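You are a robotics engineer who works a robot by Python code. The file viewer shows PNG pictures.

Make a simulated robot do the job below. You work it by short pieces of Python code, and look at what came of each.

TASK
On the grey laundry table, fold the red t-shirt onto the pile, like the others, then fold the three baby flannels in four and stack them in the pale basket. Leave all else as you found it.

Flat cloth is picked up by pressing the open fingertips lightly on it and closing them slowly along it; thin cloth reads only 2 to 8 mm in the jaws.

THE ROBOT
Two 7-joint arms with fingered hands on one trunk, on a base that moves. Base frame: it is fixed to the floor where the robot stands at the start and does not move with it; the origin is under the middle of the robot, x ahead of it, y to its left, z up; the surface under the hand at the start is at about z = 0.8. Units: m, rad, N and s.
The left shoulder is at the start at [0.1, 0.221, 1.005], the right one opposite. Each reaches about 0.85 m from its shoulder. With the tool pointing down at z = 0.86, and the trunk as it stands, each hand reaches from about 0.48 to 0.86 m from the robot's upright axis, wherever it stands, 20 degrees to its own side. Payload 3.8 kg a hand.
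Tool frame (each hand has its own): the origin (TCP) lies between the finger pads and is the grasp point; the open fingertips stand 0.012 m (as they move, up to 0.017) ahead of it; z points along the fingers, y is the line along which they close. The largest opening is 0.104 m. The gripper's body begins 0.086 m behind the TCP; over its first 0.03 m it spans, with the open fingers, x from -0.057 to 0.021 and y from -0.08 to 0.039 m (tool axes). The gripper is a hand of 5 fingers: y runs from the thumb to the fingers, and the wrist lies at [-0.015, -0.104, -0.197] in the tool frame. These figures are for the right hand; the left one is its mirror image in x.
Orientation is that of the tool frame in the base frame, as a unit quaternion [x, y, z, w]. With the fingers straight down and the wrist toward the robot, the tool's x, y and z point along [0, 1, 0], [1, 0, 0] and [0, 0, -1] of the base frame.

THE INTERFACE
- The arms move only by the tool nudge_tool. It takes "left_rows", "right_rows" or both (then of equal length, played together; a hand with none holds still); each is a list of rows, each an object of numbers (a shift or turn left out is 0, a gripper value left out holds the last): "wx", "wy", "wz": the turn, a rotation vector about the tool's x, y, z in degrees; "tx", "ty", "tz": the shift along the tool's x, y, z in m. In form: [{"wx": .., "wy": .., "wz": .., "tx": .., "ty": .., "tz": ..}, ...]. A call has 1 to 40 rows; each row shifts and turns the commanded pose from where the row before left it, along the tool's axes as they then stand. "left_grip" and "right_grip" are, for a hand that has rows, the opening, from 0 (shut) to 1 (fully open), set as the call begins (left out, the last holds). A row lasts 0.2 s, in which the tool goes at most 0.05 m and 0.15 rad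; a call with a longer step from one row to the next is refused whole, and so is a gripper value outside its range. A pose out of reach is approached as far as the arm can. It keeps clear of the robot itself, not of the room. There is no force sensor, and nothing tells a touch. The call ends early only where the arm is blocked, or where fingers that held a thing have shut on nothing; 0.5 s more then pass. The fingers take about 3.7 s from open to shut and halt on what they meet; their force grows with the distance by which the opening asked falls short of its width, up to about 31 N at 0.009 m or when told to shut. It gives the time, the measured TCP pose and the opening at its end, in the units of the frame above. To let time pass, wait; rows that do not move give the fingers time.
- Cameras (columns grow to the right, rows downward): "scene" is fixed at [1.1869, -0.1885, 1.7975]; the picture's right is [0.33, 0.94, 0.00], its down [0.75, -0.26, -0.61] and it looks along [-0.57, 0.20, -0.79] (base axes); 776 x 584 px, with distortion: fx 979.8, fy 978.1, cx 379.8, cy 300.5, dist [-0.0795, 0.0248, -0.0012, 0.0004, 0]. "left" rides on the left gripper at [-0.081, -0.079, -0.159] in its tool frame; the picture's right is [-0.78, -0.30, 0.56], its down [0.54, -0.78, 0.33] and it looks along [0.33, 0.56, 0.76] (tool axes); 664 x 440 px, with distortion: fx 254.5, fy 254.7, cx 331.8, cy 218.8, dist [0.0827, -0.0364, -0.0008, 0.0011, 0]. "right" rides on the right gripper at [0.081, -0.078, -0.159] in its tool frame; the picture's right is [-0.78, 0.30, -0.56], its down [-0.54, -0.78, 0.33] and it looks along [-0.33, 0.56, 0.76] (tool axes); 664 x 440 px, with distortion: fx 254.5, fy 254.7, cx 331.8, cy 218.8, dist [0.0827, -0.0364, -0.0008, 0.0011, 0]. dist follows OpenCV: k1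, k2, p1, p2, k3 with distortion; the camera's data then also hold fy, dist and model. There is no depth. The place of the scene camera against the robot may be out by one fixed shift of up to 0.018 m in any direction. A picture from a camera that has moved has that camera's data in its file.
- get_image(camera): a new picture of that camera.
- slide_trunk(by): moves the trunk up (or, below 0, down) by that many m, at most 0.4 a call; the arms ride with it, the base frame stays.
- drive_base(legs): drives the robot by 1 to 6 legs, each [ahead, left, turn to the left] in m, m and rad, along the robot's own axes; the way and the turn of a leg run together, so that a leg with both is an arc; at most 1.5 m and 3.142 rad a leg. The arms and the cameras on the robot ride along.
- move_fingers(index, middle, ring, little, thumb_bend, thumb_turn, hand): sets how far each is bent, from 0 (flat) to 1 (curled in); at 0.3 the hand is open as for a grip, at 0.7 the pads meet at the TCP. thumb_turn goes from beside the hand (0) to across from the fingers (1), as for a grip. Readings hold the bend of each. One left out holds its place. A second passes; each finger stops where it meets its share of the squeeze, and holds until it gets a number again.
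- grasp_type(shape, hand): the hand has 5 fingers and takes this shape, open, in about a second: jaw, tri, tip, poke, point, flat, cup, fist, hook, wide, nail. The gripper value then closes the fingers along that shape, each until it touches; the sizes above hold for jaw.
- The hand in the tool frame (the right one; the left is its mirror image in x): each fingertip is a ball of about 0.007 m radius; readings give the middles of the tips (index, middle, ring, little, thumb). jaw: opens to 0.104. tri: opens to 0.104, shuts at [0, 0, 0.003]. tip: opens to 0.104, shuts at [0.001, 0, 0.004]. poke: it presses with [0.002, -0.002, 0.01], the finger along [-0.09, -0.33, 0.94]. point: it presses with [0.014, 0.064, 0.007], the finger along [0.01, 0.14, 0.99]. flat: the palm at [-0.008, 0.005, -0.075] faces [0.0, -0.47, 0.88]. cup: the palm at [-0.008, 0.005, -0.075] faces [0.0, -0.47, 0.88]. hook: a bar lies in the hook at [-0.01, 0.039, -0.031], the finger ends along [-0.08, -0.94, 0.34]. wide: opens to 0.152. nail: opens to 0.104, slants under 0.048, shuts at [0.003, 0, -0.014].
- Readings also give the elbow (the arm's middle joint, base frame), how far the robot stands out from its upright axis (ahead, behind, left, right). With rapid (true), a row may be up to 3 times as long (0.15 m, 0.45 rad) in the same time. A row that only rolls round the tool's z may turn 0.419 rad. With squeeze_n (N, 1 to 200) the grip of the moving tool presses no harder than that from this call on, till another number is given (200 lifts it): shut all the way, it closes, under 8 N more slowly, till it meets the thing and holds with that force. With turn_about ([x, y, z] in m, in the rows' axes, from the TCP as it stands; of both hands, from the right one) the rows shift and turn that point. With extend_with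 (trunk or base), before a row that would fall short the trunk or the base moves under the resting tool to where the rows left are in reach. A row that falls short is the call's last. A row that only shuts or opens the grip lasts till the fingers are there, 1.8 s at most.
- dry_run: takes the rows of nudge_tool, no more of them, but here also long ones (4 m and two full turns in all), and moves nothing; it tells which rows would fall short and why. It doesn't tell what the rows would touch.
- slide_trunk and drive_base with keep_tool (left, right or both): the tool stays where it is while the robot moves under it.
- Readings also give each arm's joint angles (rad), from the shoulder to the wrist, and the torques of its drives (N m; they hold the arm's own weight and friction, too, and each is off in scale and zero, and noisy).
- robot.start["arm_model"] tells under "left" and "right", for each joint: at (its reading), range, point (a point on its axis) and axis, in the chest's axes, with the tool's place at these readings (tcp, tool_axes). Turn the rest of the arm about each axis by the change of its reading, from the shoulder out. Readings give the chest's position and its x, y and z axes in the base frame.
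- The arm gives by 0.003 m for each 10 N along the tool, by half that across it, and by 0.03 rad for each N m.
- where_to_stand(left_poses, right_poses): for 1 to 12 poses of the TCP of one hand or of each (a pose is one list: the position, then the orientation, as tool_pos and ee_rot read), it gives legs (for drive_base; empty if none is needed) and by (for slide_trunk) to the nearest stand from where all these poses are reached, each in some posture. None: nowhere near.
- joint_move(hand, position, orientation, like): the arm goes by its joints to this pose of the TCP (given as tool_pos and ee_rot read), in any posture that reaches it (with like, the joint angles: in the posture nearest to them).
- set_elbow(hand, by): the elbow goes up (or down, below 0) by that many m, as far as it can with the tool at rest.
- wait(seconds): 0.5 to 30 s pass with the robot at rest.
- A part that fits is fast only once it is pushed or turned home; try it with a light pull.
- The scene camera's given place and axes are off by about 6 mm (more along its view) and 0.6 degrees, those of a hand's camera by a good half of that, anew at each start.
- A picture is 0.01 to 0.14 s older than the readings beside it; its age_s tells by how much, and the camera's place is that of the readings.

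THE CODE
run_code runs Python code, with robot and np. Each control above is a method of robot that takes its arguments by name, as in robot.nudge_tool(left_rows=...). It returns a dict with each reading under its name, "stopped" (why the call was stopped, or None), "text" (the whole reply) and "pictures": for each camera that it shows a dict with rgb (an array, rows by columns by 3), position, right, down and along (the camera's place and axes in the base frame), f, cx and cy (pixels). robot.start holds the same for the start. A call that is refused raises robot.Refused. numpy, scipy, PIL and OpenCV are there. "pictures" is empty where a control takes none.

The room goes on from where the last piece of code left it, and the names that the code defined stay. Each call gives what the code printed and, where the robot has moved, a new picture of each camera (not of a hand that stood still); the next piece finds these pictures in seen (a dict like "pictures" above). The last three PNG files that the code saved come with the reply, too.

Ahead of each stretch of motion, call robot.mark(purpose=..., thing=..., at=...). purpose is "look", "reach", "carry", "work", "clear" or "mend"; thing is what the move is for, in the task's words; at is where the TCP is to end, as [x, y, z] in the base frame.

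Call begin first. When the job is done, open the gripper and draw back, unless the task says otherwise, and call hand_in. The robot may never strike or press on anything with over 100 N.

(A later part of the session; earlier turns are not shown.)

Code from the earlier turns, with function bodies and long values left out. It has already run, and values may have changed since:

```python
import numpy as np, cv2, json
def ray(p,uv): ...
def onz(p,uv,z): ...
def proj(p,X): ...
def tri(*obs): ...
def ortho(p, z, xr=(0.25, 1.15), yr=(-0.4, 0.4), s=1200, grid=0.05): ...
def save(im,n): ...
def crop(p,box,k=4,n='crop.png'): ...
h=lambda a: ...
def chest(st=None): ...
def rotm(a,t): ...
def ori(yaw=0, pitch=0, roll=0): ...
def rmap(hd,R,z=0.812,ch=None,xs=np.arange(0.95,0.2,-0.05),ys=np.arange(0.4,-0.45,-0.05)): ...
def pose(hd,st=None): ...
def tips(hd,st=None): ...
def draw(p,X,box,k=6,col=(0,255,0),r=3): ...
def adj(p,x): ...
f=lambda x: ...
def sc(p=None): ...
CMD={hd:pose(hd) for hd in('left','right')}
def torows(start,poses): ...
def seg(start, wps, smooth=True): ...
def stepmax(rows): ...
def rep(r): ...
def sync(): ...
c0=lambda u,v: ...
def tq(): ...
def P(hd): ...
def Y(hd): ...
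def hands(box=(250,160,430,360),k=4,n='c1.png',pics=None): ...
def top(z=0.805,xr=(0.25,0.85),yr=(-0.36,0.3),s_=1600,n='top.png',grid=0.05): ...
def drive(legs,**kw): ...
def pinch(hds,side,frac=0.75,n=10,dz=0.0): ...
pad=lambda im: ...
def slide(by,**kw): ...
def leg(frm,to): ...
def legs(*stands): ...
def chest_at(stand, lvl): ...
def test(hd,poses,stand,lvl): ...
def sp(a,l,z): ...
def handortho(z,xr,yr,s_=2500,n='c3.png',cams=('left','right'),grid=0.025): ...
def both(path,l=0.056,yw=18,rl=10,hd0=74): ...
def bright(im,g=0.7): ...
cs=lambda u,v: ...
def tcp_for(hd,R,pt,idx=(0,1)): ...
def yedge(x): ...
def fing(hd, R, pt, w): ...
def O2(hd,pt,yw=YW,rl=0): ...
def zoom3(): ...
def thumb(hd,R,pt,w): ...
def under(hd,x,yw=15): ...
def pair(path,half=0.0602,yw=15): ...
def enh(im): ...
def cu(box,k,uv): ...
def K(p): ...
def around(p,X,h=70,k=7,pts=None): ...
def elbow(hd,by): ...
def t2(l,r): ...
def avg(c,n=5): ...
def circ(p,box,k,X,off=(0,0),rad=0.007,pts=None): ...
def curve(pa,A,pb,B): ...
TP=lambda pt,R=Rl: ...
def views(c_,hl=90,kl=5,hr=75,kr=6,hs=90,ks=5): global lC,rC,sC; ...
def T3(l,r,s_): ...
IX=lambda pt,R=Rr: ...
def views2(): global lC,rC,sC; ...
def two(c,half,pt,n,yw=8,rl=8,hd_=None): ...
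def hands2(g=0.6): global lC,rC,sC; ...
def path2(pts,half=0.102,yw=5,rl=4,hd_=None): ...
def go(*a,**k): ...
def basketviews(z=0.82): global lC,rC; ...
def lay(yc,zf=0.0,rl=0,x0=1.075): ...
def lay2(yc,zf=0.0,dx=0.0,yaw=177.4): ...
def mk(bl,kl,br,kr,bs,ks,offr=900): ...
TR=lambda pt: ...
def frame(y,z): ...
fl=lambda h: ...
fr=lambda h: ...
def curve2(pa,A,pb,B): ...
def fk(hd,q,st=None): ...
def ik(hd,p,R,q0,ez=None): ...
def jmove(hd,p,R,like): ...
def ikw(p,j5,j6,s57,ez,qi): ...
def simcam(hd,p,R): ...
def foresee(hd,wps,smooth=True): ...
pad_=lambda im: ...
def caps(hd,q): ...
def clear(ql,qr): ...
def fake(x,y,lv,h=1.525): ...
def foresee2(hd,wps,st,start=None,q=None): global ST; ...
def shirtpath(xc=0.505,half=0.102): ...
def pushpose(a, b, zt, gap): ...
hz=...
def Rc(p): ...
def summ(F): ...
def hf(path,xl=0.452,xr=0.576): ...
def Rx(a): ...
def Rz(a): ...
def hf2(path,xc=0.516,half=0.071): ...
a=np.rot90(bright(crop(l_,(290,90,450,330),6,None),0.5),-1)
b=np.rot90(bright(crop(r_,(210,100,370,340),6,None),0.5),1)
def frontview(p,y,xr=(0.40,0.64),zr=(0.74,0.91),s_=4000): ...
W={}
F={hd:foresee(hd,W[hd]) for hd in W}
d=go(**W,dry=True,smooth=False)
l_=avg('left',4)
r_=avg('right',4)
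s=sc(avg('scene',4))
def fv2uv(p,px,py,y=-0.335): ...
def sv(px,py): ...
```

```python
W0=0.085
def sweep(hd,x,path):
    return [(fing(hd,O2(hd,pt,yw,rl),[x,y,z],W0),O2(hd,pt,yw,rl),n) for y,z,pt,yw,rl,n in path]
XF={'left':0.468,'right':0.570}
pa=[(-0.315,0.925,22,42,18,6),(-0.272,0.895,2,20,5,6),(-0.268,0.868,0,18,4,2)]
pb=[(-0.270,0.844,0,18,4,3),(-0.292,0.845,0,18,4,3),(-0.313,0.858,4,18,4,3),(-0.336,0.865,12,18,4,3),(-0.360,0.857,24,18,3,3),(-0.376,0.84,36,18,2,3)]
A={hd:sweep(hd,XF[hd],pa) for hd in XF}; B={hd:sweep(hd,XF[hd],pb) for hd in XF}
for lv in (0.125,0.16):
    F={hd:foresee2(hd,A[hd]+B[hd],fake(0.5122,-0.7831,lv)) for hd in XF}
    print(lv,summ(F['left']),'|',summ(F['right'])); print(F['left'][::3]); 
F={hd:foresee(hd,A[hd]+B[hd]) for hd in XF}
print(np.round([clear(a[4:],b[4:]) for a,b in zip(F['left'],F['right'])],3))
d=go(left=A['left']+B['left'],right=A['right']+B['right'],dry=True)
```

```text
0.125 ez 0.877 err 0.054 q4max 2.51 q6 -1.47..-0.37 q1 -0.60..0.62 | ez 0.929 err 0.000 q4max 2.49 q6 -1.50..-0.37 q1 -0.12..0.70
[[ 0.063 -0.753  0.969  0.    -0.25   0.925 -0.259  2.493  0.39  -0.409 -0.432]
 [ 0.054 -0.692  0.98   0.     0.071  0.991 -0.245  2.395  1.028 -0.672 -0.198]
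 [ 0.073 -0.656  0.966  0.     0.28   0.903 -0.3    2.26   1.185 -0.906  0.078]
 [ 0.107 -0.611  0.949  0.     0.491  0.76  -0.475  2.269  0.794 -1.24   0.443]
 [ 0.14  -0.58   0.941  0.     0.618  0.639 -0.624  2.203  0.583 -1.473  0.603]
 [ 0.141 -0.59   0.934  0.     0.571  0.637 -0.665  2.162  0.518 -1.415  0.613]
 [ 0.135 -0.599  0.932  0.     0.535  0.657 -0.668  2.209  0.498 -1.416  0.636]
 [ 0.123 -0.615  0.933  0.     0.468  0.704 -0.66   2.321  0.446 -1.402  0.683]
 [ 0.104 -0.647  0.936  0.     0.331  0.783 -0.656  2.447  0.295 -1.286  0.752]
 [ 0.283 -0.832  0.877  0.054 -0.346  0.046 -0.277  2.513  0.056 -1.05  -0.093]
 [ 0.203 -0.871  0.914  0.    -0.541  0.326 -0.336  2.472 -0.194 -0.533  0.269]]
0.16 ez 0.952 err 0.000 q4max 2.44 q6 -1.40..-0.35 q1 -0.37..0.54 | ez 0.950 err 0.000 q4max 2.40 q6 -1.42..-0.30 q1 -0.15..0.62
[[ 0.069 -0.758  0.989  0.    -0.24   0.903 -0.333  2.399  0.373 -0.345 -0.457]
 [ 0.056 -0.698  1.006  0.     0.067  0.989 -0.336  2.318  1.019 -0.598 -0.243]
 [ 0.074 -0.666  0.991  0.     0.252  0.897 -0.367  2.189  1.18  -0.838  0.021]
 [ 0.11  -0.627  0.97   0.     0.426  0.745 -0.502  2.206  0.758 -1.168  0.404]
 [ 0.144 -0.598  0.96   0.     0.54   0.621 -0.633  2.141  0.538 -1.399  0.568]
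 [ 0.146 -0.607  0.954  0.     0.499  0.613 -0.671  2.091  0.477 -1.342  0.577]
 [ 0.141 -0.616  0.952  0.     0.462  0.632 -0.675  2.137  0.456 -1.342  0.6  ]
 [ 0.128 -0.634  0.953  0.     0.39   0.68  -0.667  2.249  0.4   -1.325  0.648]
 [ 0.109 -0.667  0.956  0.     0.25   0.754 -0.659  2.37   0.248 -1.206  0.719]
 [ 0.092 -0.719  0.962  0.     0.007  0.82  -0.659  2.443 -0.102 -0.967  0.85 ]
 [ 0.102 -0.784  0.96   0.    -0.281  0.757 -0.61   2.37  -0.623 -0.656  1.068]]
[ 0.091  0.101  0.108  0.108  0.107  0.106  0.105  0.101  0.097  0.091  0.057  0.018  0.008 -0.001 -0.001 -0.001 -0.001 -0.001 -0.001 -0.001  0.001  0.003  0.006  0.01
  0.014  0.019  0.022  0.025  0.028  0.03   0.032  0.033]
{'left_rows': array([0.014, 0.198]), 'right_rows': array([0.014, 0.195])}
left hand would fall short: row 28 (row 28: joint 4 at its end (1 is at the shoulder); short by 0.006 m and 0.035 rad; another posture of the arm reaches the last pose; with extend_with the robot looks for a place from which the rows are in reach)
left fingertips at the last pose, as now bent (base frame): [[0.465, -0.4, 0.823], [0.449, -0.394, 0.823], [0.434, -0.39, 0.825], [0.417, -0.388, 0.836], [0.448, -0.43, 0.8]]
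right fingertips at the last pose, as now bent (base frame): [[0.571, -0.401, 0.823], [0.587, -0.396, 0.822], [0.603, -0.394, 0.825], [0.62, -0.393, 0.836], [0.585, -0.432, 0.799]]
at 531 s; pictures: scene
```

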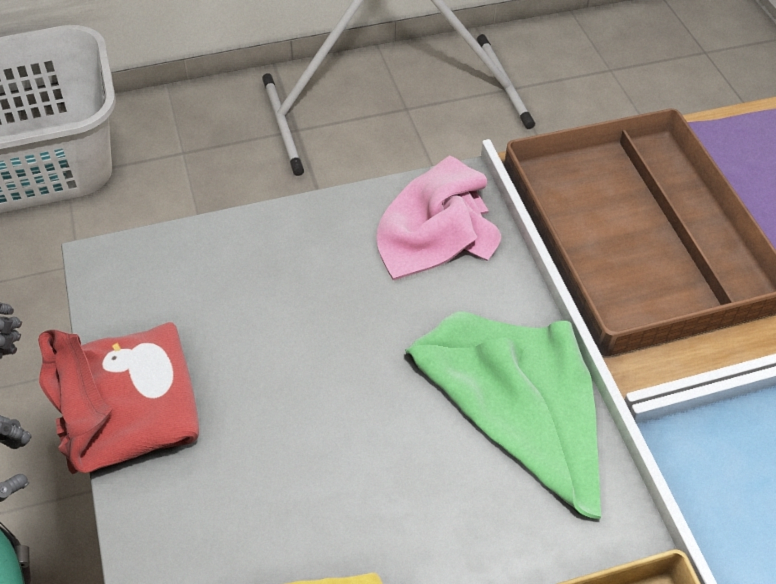

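```python
robot.mark(purpose='mend',thing='red t-shirt, flopped collar',at=[0.587,-0.315,0.85])
r=slide(0.045)
pa=[(-0.315,0.935,22,44,20,8),(-0.272,0.897,2,22,10,6),(-0.268,0.870,0,20,9,2)]
pb=[(-0.270,0.845,0,20,9,3),(-0.292,0.846,0,20,9,3),(-0.313,0.858,4,20,9,3),(-0.336,0.865,12,20,8,3),(-0.358,0.858,24,20,6,3),(-0.372,0.843,35,20,4,3)]
A={hd:sweep(hd,XF[hd],pa) for hd in XF}; B={hd:sweep(hd,XF[hd],pb) for hd in XF}
F={hd:foresee(hd,A[hd]+B[hd]) for hd in XF}; print(summ(F['left']),'|',summ(F['right']))
cl=np.round([clear(a[4:],b[4:]) for a,b in zip(F['left'],F['right'])],3); print(cl)
d=go(left=A['left']+B['left'],right=A['right']+B['right'],dry=True)
if 'every row is in reach' in d['text'] and cl.min()>0.012 and max(stepmax(torows(CMD[h],seg(CMD[h],A[h])))[1] for h in A)<0.15:
    r=go(**A,lg=W0/0.104,rg=W0/0.104); print(tips('left'),tips('right'))
    hz('c1.png',bl=(250,100,610,400),br=(54,100,414,400),k=3,g=0.55)
    s=sc(); save(bright(crop(s,(0,250,260,500),4,None),0.7),'c2.png')
```

```text
t 531.7 stopped None base [0.5122, -0.7832, 1.524]
  left [ 0.431 -0.378  0.917] dev mm [0. 0. 0.] deg [0. 0. 0.] w 0.0273 [0.6, 0.6, 0.6, 0.6, 0.59, 1.0]
  right [ 0.604 -0.385  0.916] dev mm [0. 0. 0.] deg [0. 0. 0.] w 0.0268 [0.6, 0.6, 0.6, 0.6, 0.6, 1.0]
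 chest [0.5097, -0.7844, 1.2018] [[0.0458, 0.9949, -0.0895], [-0.9989, 0.0459, 0.0], [0.0041, 0.0894, 0.996]] [-0.274, 0.183] [0.42, 0.39, 0.52, 0.52]
ez 0.975 err 0.000 q4max 2.42 q6 -1.20..-0.34 q1 -0.36..0.57 | ez 0.974 err 0.000 q4max 2.38 q6 -1.22..-0.29 q1 -0.19..0.65
[0.09  0.097 0.106 0.108 0.109 0.108 0.108 0.107 0.106 0.103 0.099 0.094 0.09  0.056 0.046 0.037 0.037 0.037 0.037 0.037 0.037 0.037 0.039 0.042 0.045 0.048 0.051 0.054
 0.056 0.058 0.06  0.06  0.059 0.059]
{'left_rows': array([0.014, 0.152]), 'right_rows': array([0.014, 0.15 ])}
every row is in reach
left fingertips at the last pose, as now bent (base frame): [[0.465, -0.397, 0.827], [0.449, -0.39, 0.826], [0.434, -0.385, 0.828], [0.417, -0.382, 0.839], [0.446, -0.426, 0.804]]
right fingertips at the last pose, as now bent (base frame): [[0.571, -0.396, 0.827], [0.587, -0.391, 0.826], [0.603, -0.388, 0.828], [0.62, -0.386, 0.839], [0.587, -0.427, 0.804]]
at 532 s; pictures: scene, right, left
```

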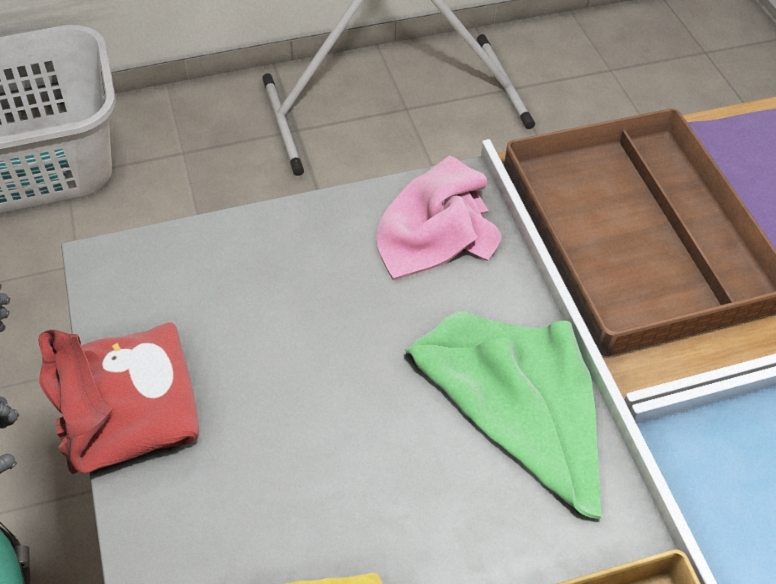

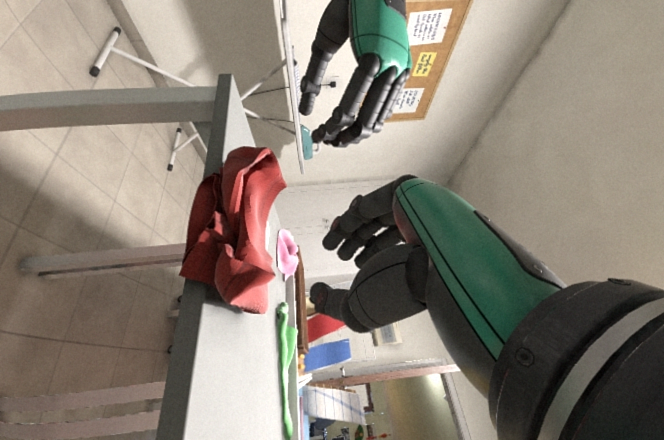

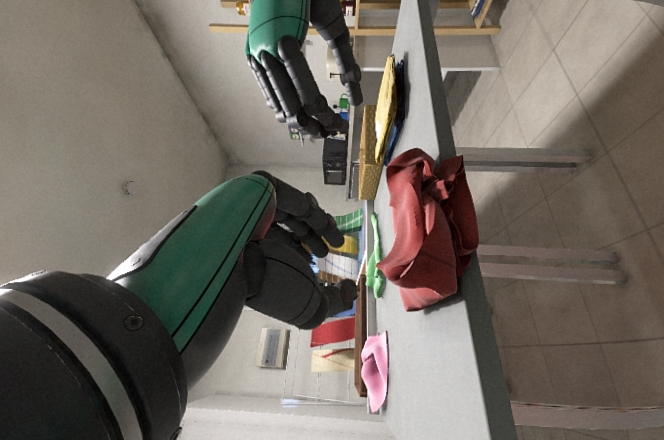

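```python
pa=[(-0.315,0.935,22,44,20,8),(-0.272,0.897,2,22,10,7),(-0.268,0.868,0,20,9,2)]
A={hd:sweep(hd,XF[hd],pa) for hd in XF}
print([stepmax(torows(CMD[h],seg(CMD[h],A[h]))) for h in A])
if max(stepmax(torows(CMD[h],seg(CMD[h],A[h])))[1] for h in A)<0.15:
    r=go(**A,lg=W0/0.104,rg=W0/0.104); print(tips('left'),tips('right'))
    hz('c1.png',bl=(250,100,610,400),br=(54,100,414,400),k=3,g=0.55)
    s=sc(); save(bright(crop(s,(0,250,260,500),4,None),0.7),'c2.png')
```

```text
[(np.float64(0.016321073693958105), np.float64(0.15196319598360492)), (np.float64(0.016327313298141907), np.float64(0.1497302506761054))]
at 532 s; pictures: none, as the robot has not moved
```

```python
pa=[(-0.315,0.935,22,44,20,9),(-0.272,0.897,2,22,10,6),(-0.268,0.868,0,20,9,2)]
A={hd:sweep(hd,XF[hd],pa) for hd in XF}
print([stepmax(torows(CMD[h],seg(CMD[h],A[h]))) for h in A])
if max(stepmax(torows(CMD[h],seg(CMD[h],A[h])))[1] for h in A)<0.15:
    r=go(**A,lg=W0/0.104,rg=W0/0.104); print(tips('left'),tips('right'))
    hz('c1.png',bl=(250,100,610,400),br=(54,100,414,400),k=3,g=0.55)
    s=sc(); save(bright(crop(s,(0,250,260,500),4,None),0.7),'c2.png')
```

```text
[(np.float64(0.01620653054262497), np.float64(0.1350783964298711)), (np.float64(0.01621200664406516), np.float64(0.13309355615653842))]
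t 535.6 stopped None base [0.5122, -0.7831, 1.524]
  left [ 0.449 -0.314  0.872] dev mm [ 0.3 -0.1  0.4] deg [-0.3  0.1  0.1] w 0.0851 [0.37, 0.37, 0.38, 0.39, 0.38, 0.98]
  right [ 0.586 -0.315  0.872] dev mm [0.5 0.1 0.6] deg [-0.2 -0.1  0.2] w 0.0853 [0.38, 0.37, 0.38, 0.41, 0.37, 0.98]
[[ 0.474 -0.271  0.869]
 [ 0.458 -0.264  0.866]
 [ 0.443 -0.257  0.866]
 [ 0.427 -0.252  0.88 ]
 [ 0.43  -0.361  0.869]] [[ 0.565 -0.27   0.869]
 [ 0.581 -0.264  0.866]
 [ 0.596 -0.259  0.868]
 [ 0.613 -0.257  0.879]
 [ 0.6   -0.364  0.869]]
at 536 s; pictures: scene, right, left, c2.png
```

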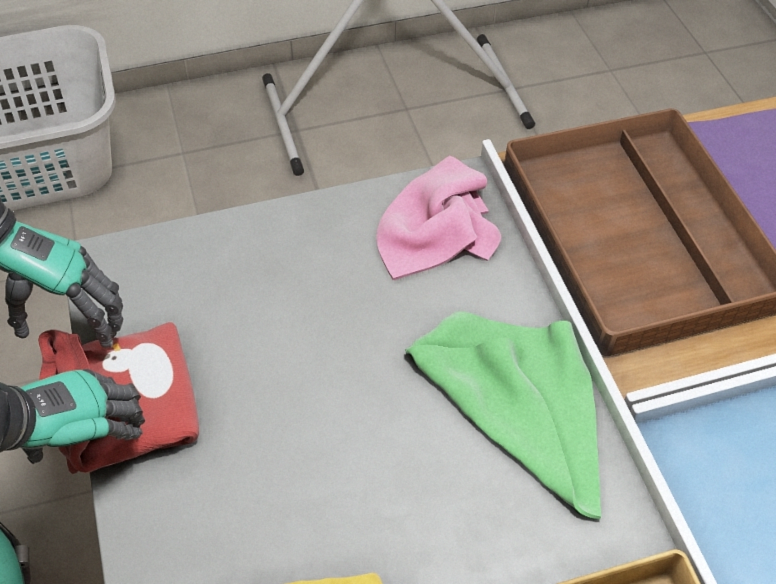

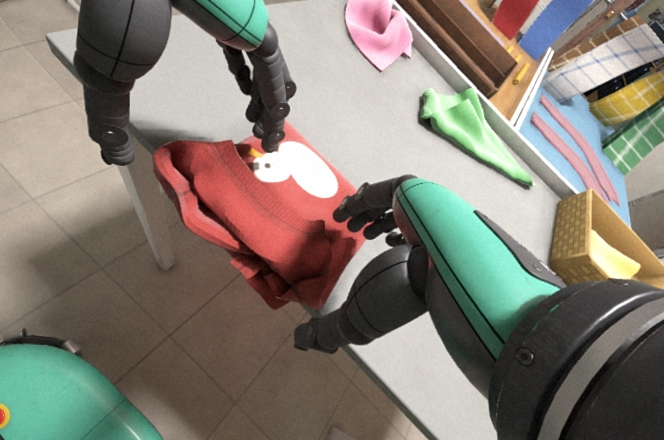

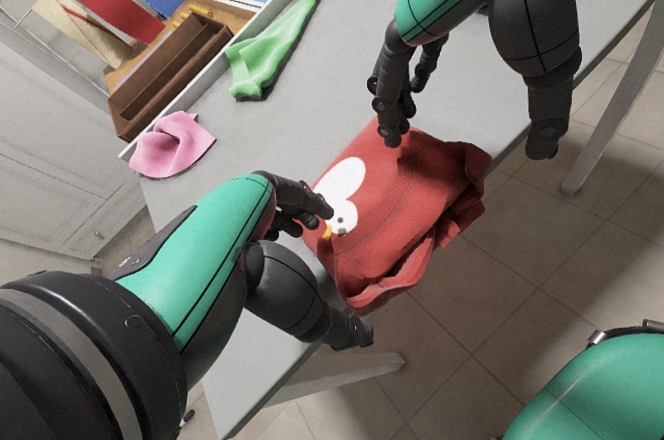

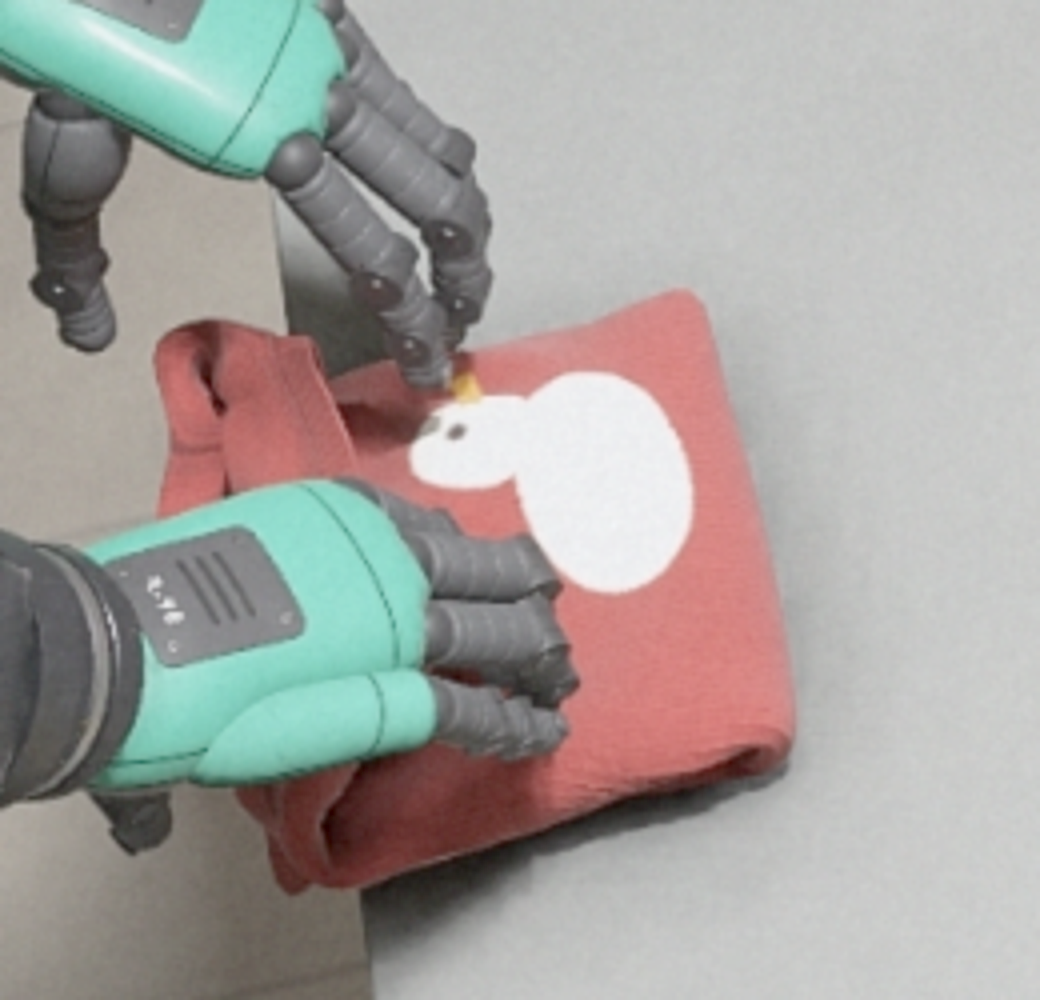

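```python
B={'left':sweep('left',0.470,[(-0.274,0.851,0,20,9,3),(-0.294,0.853,0,20,9,3),(-0.314,0.862,4,20,9,3),(-0.334,0.866,12,20,8,3)]),
   'right':sweep('right',0.566,[(-0.268,0.845,0,20,7,3),(-0.288,0.845,0,20,7,3),(-0.310,0.856,4,20,8,3),(-0.334,0.864,12,20,8,3)])}
F={hd:foresee(hd,B[hd]) for hd in XF}; cl=np.round([clear(a[4:],b[4:]) for a,b in zip(F['left'],F['right'])],3); print(cl)
if cl.min()>0.012:
    r=go(**B)
    hz('c1.png',bl=(270,100,570,400),br=(94,100,394,400),k=3,g=0.55)
    s=sc(); save(bright(crop(s,(0,250,260,500),4,None),0.7),'c2.png')
```

```text
[0.032 0.028 0.026 0.026 0.026 0.026 0.029 0.033 0.036 0.04  0.044 0.048]
t 538.6 stopped None base [0.5122, -0.7831, 1.524]
  left [ 0.451 -0.38   0.86 ] dev mm [-0.2 -0.3  0.4] deg [-0.2  0.1 -0.1] w 0.0851 [0.37, 0.37, 0.38, 0.39, 0.38, 0.98]
  right [ 0.582 -0.381  0.858] dev mm [ 0.4 -0.1  0.4] deg [ 0. -0. -0.] w 0.0853 [0.38, 0.37, 0.38, 0.41, 0.37, 0.98]
at 539 s; pictures: scene, right, left, c1.png, c2.png
```

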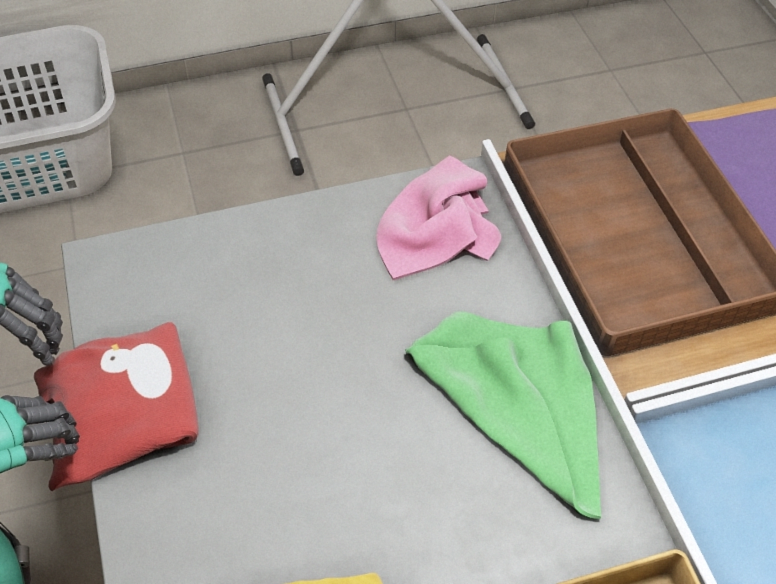

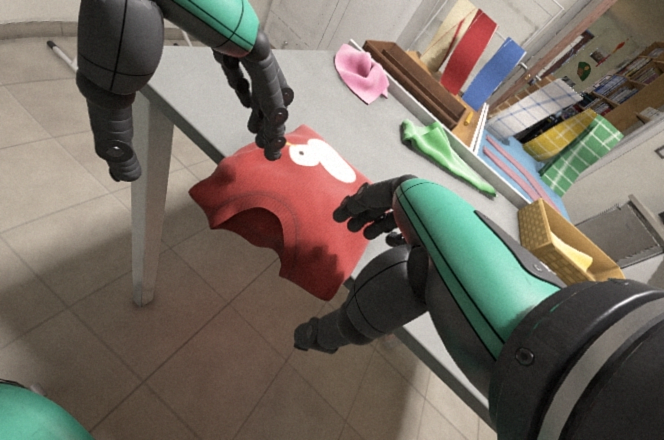

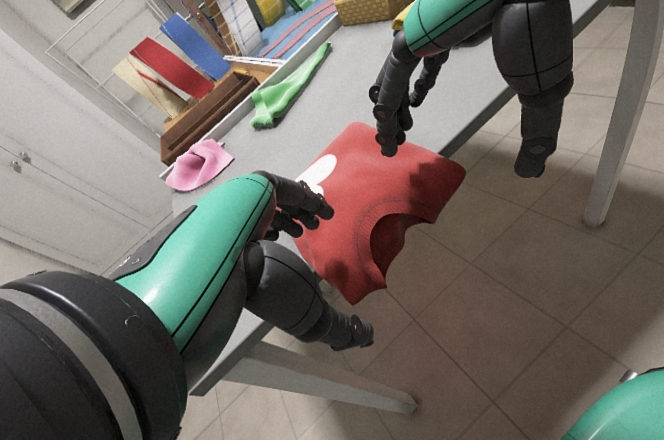

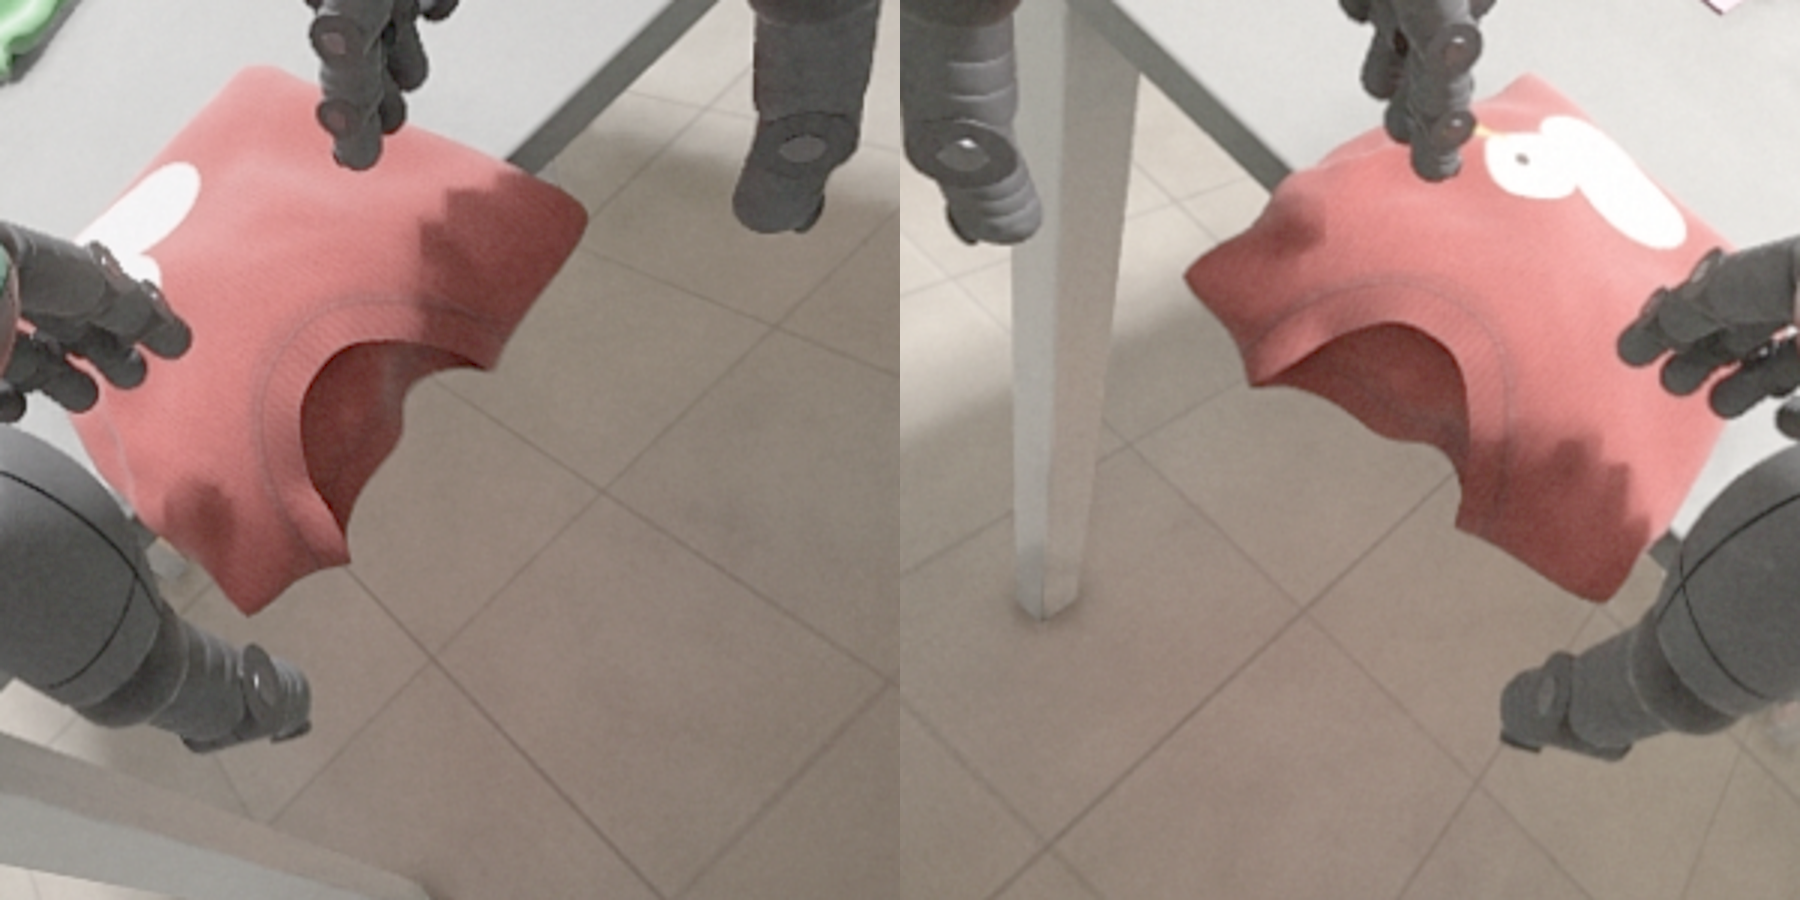

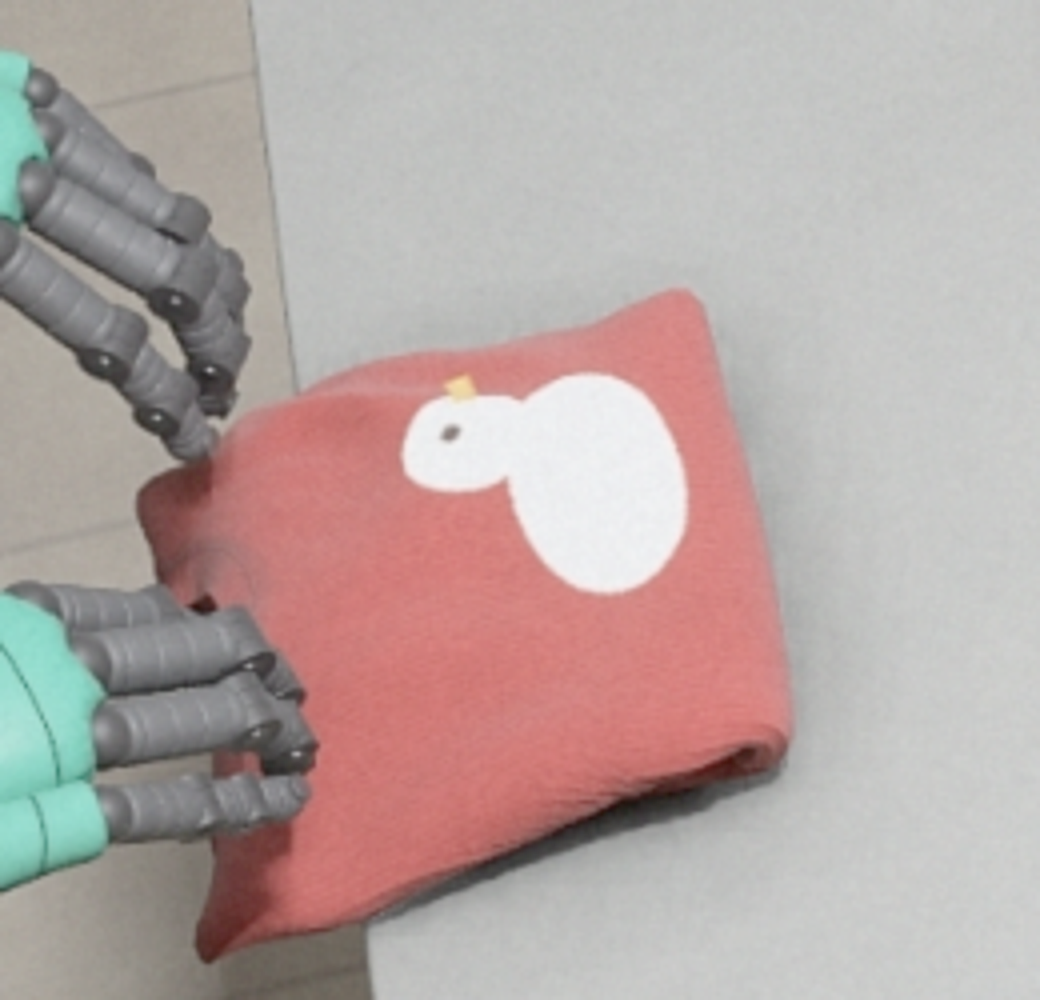

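```python
def cl_(px,py): return (270+px/3-0.33,100+py/3-0.33)
def cr_(px,py): return (94+(px-900)/3-0.33,100+py/3-0.33)
for n,a,b in (('L corner',(248,615),(1185,275)),('L neck',(350,563),(1252,385)),('R neck',(495,370),(1457,525)),('R corner',(587,215),(1603,601)),('back neck',(405,420),(1400,440))):
    print(n,tri((l_,cl_(*a)),(r_,cr_(*b))))
def under2(hd,x):
    ye=yedge(x); R7=O2(hd,70,19)
    return [(thumb(hd,O2(hd,34,20,5),[x,ye-0.10,0.80],W0),O2(hd,34,20,5),4),(thumb(hd,O2(hd,56,19,2),[x,ye-0.08,0.762],W0),O2(hd,56,19,2),4),
            (thumb(hd,R7,[x,ye-0.035,0.752],W0),R7,3),(thumb(hd,R7,[x,ye-0.001,0.757],W0),R7,3)]
XT={'left':0.476,'right':0.572}
U={hd:under2(hd,XT[hd]) for hd in XT}
E={hd:[(thumb(hd,O2(hd,70,19),[XT[hd],yedge(XT[hd])-0.007,0.806],0.002),O2(hd,70,19),6)] for hd in XT}
F={hd:foresee(hd,U[hd]+E[hd]) for hd in XT}; print(summ(F['left']),'|',summ(F['right']))
print(np.round([clear(a[4:],b[4:]) for a,b in zip(F['left'],F['right'])],3))
for hd in XT:
    for p,R,_ in U[hd]: print(hd,'index',(p+R@[0.006*(1 if hd=='right' else -1),0.0495,0.003]).round(3),'cam',(p+R@[0.081*(1 if hd=='right' else -1),-0.078,-0.159]).round(3))
d=go(left=U['left']+E['left'],right=U['right']+E['right'],dry=True)
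```

```text
L corner (array([ 0.43 , -0.356,  0.766]), [0.0006, 0.0006])
L neck (array([ 0.469, -0.359,  0.745]), [0.0006, 0.0006])
R neck (array([ 0.559, -0.351,  0.753]), [0.0005, 0.0005])
R corner (array([ 0.613, -0.353,  0.782]), [0.0001, 0.0001])
back neck (array([ 0.522, -0.343,  0.758]), [0.0002, 0.0002])
ez 0.938 err 0.000 q4max 2.32 q6 -0.96..-0.50 q1 -0.18..0.24 | ez 0.940 err 0.000 q4max 2.29 q6 -1.01..-0.62 q1 -0.04..0.35
[ 0.029  0.014  0.004  0.002  0.002  0.003  0.004  0.003  0.003  0.002 -0.002 -0.002 -0.002 -0.002 -0.001 -0.     0.001  0.003  0.005  0.008]
left index [ 0.513 -0.354  0.856] cam [ 0.492 -0.562  0.924]
left index [ 0.502 -0.358  0.844] cam [ 0.49  -0.577  0.83 ]
left index [ 0.494 -0.333  0.845] cam [ 0.492 -0.543  0.781]
left index [ 0.494 -0.299  0.85 ] cam [ 0.492 -0.509  0.786]
right index [ 0.542 -0.355  0.856] cam [ 0.544 -0.564  0.924]
right index [ 0.551 -0.36   0.844] cam [ 0.543 -0.579  0.83 ]
right index [ 0.557 -0.336  0.845] cam [ 0.54  -0.545  0.781]
right index [ 0.557 -0.302  0.85 ] cam [ 0.54  -0.511  0.786]
{'left_rows': array([0.018, 0.097]), 'right_rows': array([0.014, 0.097])}
every row is in reach
left fingertips at the last pose, as now bent (base frame): [[0.49, -0.318, 0.86], [0.474, -0.312, 0.86], [0.457, -0.308, 0.862], [0.438, -0.317, 0.866], [0.471, -0.349, 0.766]]
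right fingertips at the last pose, as now bent (base frame): [[0.561, -0.32, 0.86], [0.577, -0.315, 0.861], [0.593, -0.315, 0.862], [0.612, -0.324, 0.864], [0.576, -0.353, 0.766]]
at 539 s; pictures: scene
```

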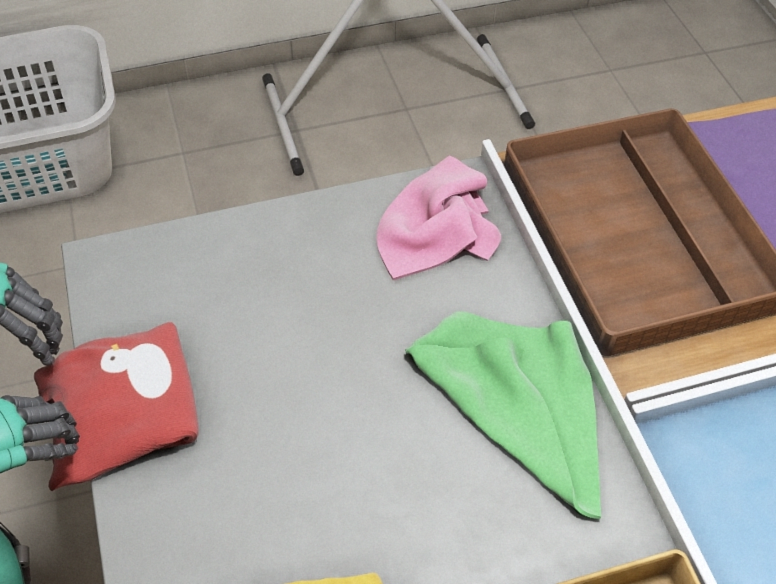

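```python
W1=0.104
def under2(hd,x):
    ye=yedge(x); sg=1 if hd=='right' else -1; R7=O2(hd,76,22)
    return [(thumb(hd,O2(hd,34,21,5),[x+sg*0.028,ye-0.125,0.795],W1),O2(hd,34,21,5),4),(thumb(hd,O2(hd,58,22,2),[x+sg*0.02,ye-0.10,0.745],W1),O2(hd,58,22,2),4),
            (thumb(hd,R7,[x+sg*0.012,ye-0.05,0.727],W1),R7,4),(thumb(hd,R7,[x,ye+0.002,0.729],W1),R7,4)]
XT={'left':0.474,'right':0.574}
U={hd:under2(hd,XT[hd]) for hd in XT}
E={hd:[(thumb(hd,O2(hd,70,22),[XT[hd],yedge(XT[hd])-0.007,0.806],0.002),O2(hd,70,22),6)] for hd in XT}
F={hd:foresee(hd,U[hd]+E[hd]) for hd in XT}; print(summ(F['left']),'|',summ(F['right']))
cl=np.round([clear(a[4:],b[4:]) for a,b in zip(F['left'],F['right'])],3); print(cl)
for hd in XT:
    for p,R,_ in U[hd]: print(hd,'index',(p+R@[0.006*(1 if hd=='right' else -1),0.059,0.003]).round(3),'cam',(p+R@[0.081*(1 if hd=='right' else -1),-0.078,-0.159]).round(3))
d=go(left=U['left']+E['left'],right=U['right']+E['right'],dry=True)
if 'every row is in reach' in d['text'] and cl.min()>0.012:
    robot.mark(purpose='reach',thing='red t-shirt, all layers of the open end',at=E['right'][0][0].tolist())
    r=go(**U,lg=1.0,rg=1.0); tq(); print(tips('left')[4],tips('right')[4])
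    l_=avg('left',2); r_=avg('right',2)
    save(np.hstack([frontview(l_,-0.335,zr=(0.70,0.87)),frontview(r_,-0.335,zr=(0.70,0.87))]),'c3.png')
```

```text
ez 0.932 err 0.000 q4max 2.35 q6 -1.12..-0.44 q1 -0.28..0.21 | ez 0.933 err 0.000 q4max 2.33 q6 -1.15..-0.57 q1 -0.11..0.33
[0.051 0.054 0.057 0.061 0.063 0.064 0.064 0.063 0.059 0.056 0.051 0.045 0.041 0.032 0.025 0.021 0.022 0.022 0.023 0.025 0.028 0.032]
left index [ 0.491 -0.365  0.861] cam [ 0.463 -0.58   0.924]
left index [ 0.485 -0.373  0.845] cam [ 0.46  -0.595  0.816]
left index [ 0.479 -0.354  0.841] cam [ 0.468 -0.558  0.748]
left index [ 0.491 -0.302  0.843] cam [ 0.48  -0.506  0.75 ]
right index [ 0.566 -0.366  0.861] cam [ 0.574 -0.582  0.924]
right index [ 0.568 -0.375  0.845] cam [ 0.573 -0.598  0.816]
right index [ 0.571 -0.357  0.841] cam [ 0.563 -0.561  0.748]
right index [ 0.559 -0.305  0.843] cam [ 0.551 -0.509  0.75 ]
{'left_rows': array([0.018, 0.105]), 'right_rows': array([0.018, 0.105])}
left hand would fall short: row 10, 11, 12 (row 10: the arm would meet the robot's body; short by 0.005 m and 0.052 rad; another posture of the arm reaches the last pose; with extend_with the robot looks for a place from which the rows are in reach)
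right hand would fall short: row 10, 11, 12 (row 10: the arm would meet the robot's body; short by 0.004 m and 0.035 rad; another posture of the arm reaches the last pose; with extend_with the robot looks for a place from which the rows are in reach)
left fingertips at the last pose, as now bent (base frame): [[0.488, -0.319, 0.86], [0.473, -0.312, 0.86], [0.456, -0.307, 0.862], [0.437, -0.315, 0.866], [0.468, -0.348, 0.766]]
right fingertips at the last pose, as now bent (base frame): [[0.562, -0.321, 0.86], [0.578, -0.315, 0.861], [0.594, -0.314, 0.862], [0.613, -0.322, 0.864], [0.579, -0.353, 0.766]]
at 539 s; pictures: scene
```

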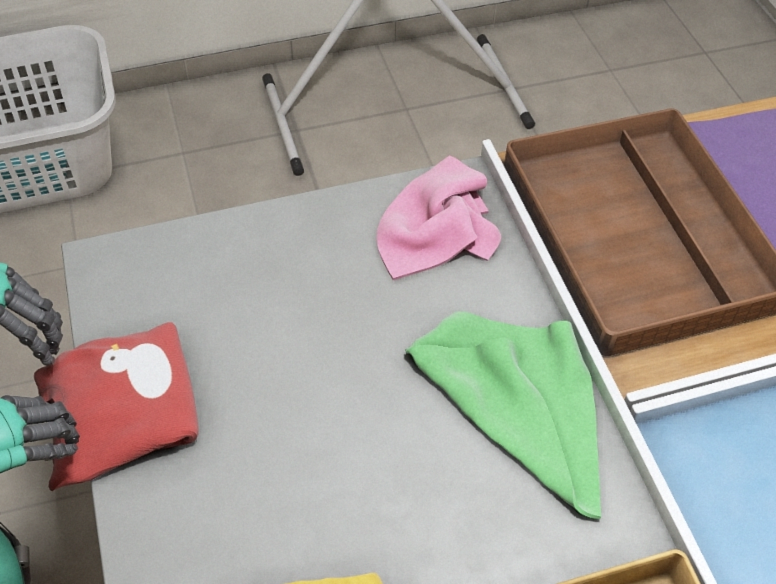

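```python
def under2(hd,x):
    ye=yedge(x); sg=1 if hd=='right' else -1
    T=lambda pt,yw,rl,dx,dy,z,n:(thumb(hd,O2(hd,pt,yw,rl),[x+sg*dx,ye+dy,z],W1),O2(hd,pt,yw,rl),n)
    return [T(34,22,5,0.032,-0.115,0.795,4),T(54,23,2,0.028,-0.085,0.748,4),T(66,23,0,0.018,-0.048,0.729,4),T(73,22,0,0,0.002,0.729,4)]
U={hd:under2(hd,XT[hd]) for hd in XT}
F={hd:foresee(hd,U[hd]+E[hd]) for hd in XT}; print(summ(F['left']),'|',summ(F['right']))
cl=np.round([clear(a[4:],b[4:]) for a,b in zip(F['left'],F['right'])],3); print(cl)
for p,R,_ in U['right']: print('index',(p+R@[0.006,0.059,0.003]).round(3))
d=go(left=U['left']+E['left'],right=U['right']+E['right'],dry=True)
if 'every row is in reach' in d['text'] and cl.min()>0.012:
    robot.mark(purpose='reach',thing='red t-shirt, all layers of the open end',at=E['right'][0][0].tolist())
    r=go(**U,lg=1.0,rg=1.0); tq(); print(tips('left')[4],tips('right')[4])
    l_=avg('left',2); r_=avg('right',2)
    save(np.hstack([frontview(l_,-0.335,zr=(0.70,0.87)),frontview(r_,-0.335,zr=(0.70,0.87))]),'c3.png')
```

```text
ez 0.931 err 0.000 q4max 2.34 q6 -0.96..-0.26 q1 -0.36..0.22 | ez 0.933 err 0.000 q4max 2.32 q6 -1.00..-0.48 q1 -0.15..0.33
[0.054 0.061 0.067 0.073 0.076 0.077 0.078 0.078 0.077 0.072 0.066 0.059 0.05  0.038 0.026 0.02  0.02  0.021 0.022 0.024 0.027 0.032]
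index [ 0.568 -0.357  0.861]
index [ 0.572 -0.354  0.844]
index [ 0.57  -0.337  0.837]
index [ 0.557 -0.299  0.842]
{'left_rows': array([0.015, 0.097]), 'right_rows': array([0.015, 0.097])}
every row is in reach
left fingertips at the last pose, as now bent (base frame): [[0.488, -0.319, 0.86], [0.473, -0.312, 0.86], [0.456, -0.307, 0.862], [0.437, -0.315, 0.866], [0.468, -0.348, 0.766]]
right fingertips at the last pose, as now bent (base frame): [[0.562, -0.321, 0.86], [0.578, -0.315, 0.861], [0.594, -0.314, 0.862], [0.613, -0.322, 0.864], [0.579, -0.353, 0.766]]
t 542.7 stopped None base [0.5122, -0.7831, 1.524]
  left [ 0.48  -0.313  0.786] dev mm [ 0.1 -0.7 -0.1] deg [-0.2  0.3 -0.4] w 0.098 [0.31, 0.3, 0.3, 0.34, 0.33, 0.97]
  right [ 0.569 -0.316  0.787] dev mm [-0.1  0.3  0.6] deg [ 0.  -0.1  0.1] w 0.0969 [0.31, 0.3, 0.3, 0.3, 0.34, 0.97]
    left [6.96, 1.14, 2.67, 6.74, -0.22, -0.96, -0.05] tipz [0.832 0.834 0.837 0.836 0.722]
    right [6.18, 1.22, 2.8, 5.72, -0.31, -0.99, -0.11] tipz [0.834 0.835 0.836 0.84  0.722]
[ 0.473 -0.327  0.729] [ 0.574 -0.331  0.729]
at 544 s; pictures: scene, right, left, c3.png
```

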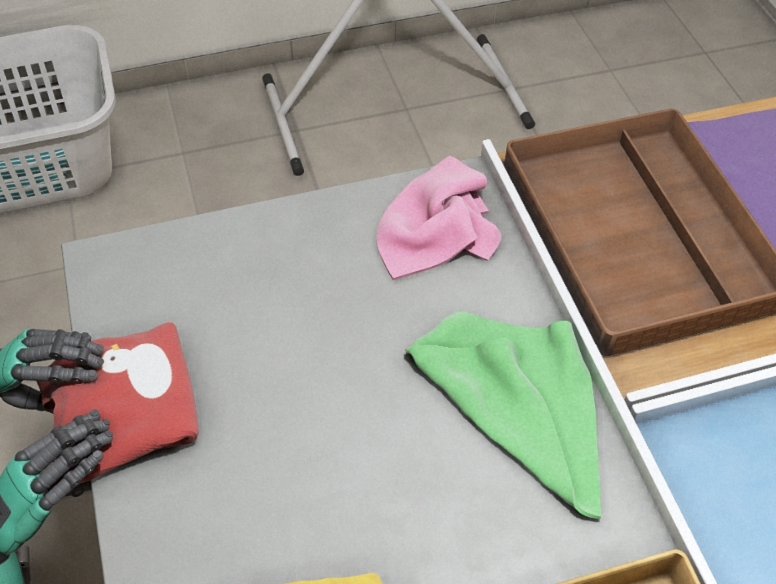

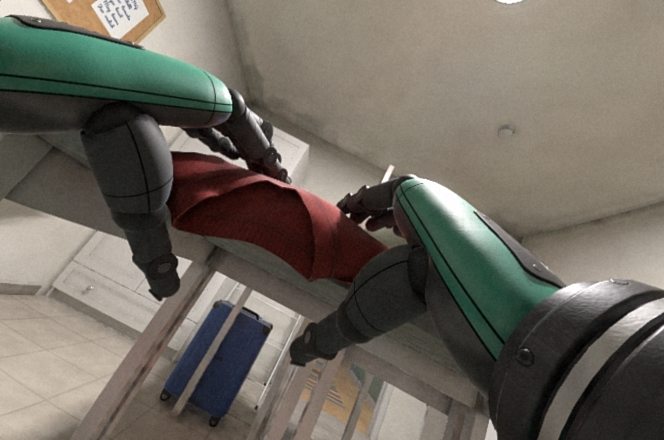

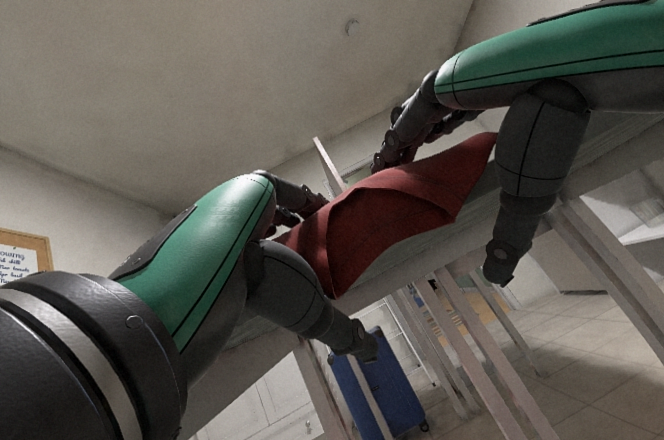

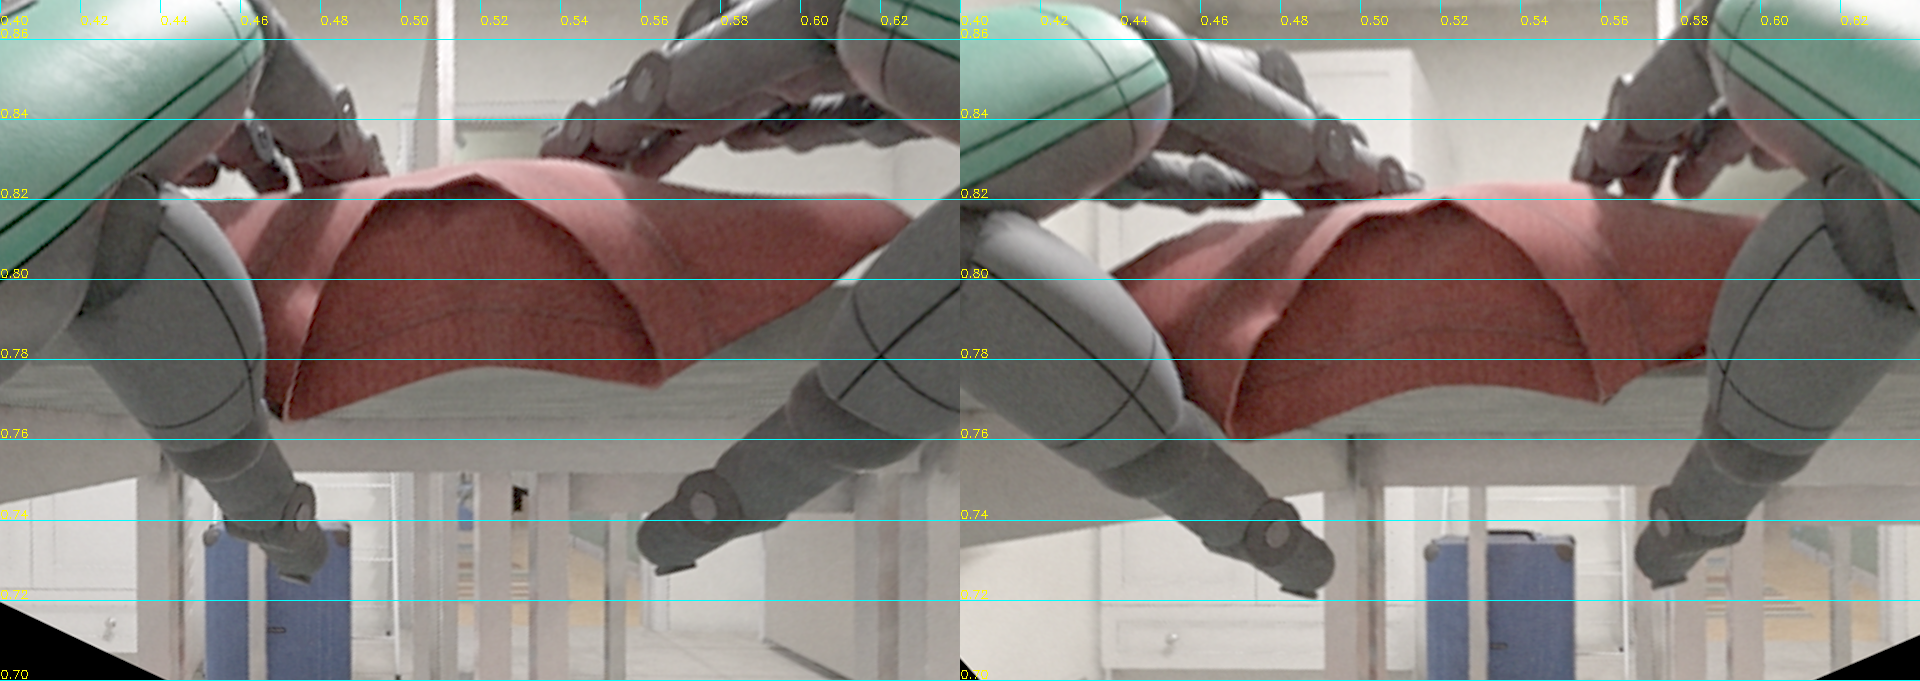

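```python
W={hd:[(thumb(hd,O2(hd,72,22),[XT[hd],yedge(XT[hd])-0.001,0.765],0.062),O2(hd,72,22),7),(thumb(hd,O2(hd,72,22),[XT[hd],yedge(XT[hd])-0.001,0.765],0.062),None,1)] for hd in XT}
r=go(**W,lg=0.062/0.104,rg=0.062/0.104,smooth=False); tq(); print(tips('left')[4],tips('right')[4])
l_=avg('left',3); r_=avg('right',3)
save(np.hstack([frontview(l_,-0.335,zr=(0.72,0.87)),frontview(r_,-0.335,zr=(0.72,0.87))]),'c3.png')
```

```text
t 548.4 stopped None base [0.5122, -0.7831, 1.524]
  left [ 0.478 -0.321  0.803] dev mm [ 0.4 -1.3  1.2] deg [ 0.3 -0.  -0.2] w 0.0338 [0.55, 0.56, 0.6, 0.6, 0.58, 1.0]
  right [ 0.572 -0.324  0.802] dev mm [ 0.6  0.7 -0.2] deg [ 0.1 -0.2  0.1] w 0.063 [0.46, 0.46, 0.46, 0.47, 0.45, 1.0]
    left [6.85, 1.12, 3.1, 5.95, -0.2, -0.99, -0.1] tipz [0.82  0.819 0.816 0.822 0.775]
    right [7.0, 0.69, 2.43, 5.52, -0.44, -1.15, -0.03] tipz [0.83  0.83  0.831 0.837 0.757]
[ 0.478 -0.326  0.782] [ 0.574 -0.332  0.764]
at 549 s; pictures: scene, right, left, c3.png
```

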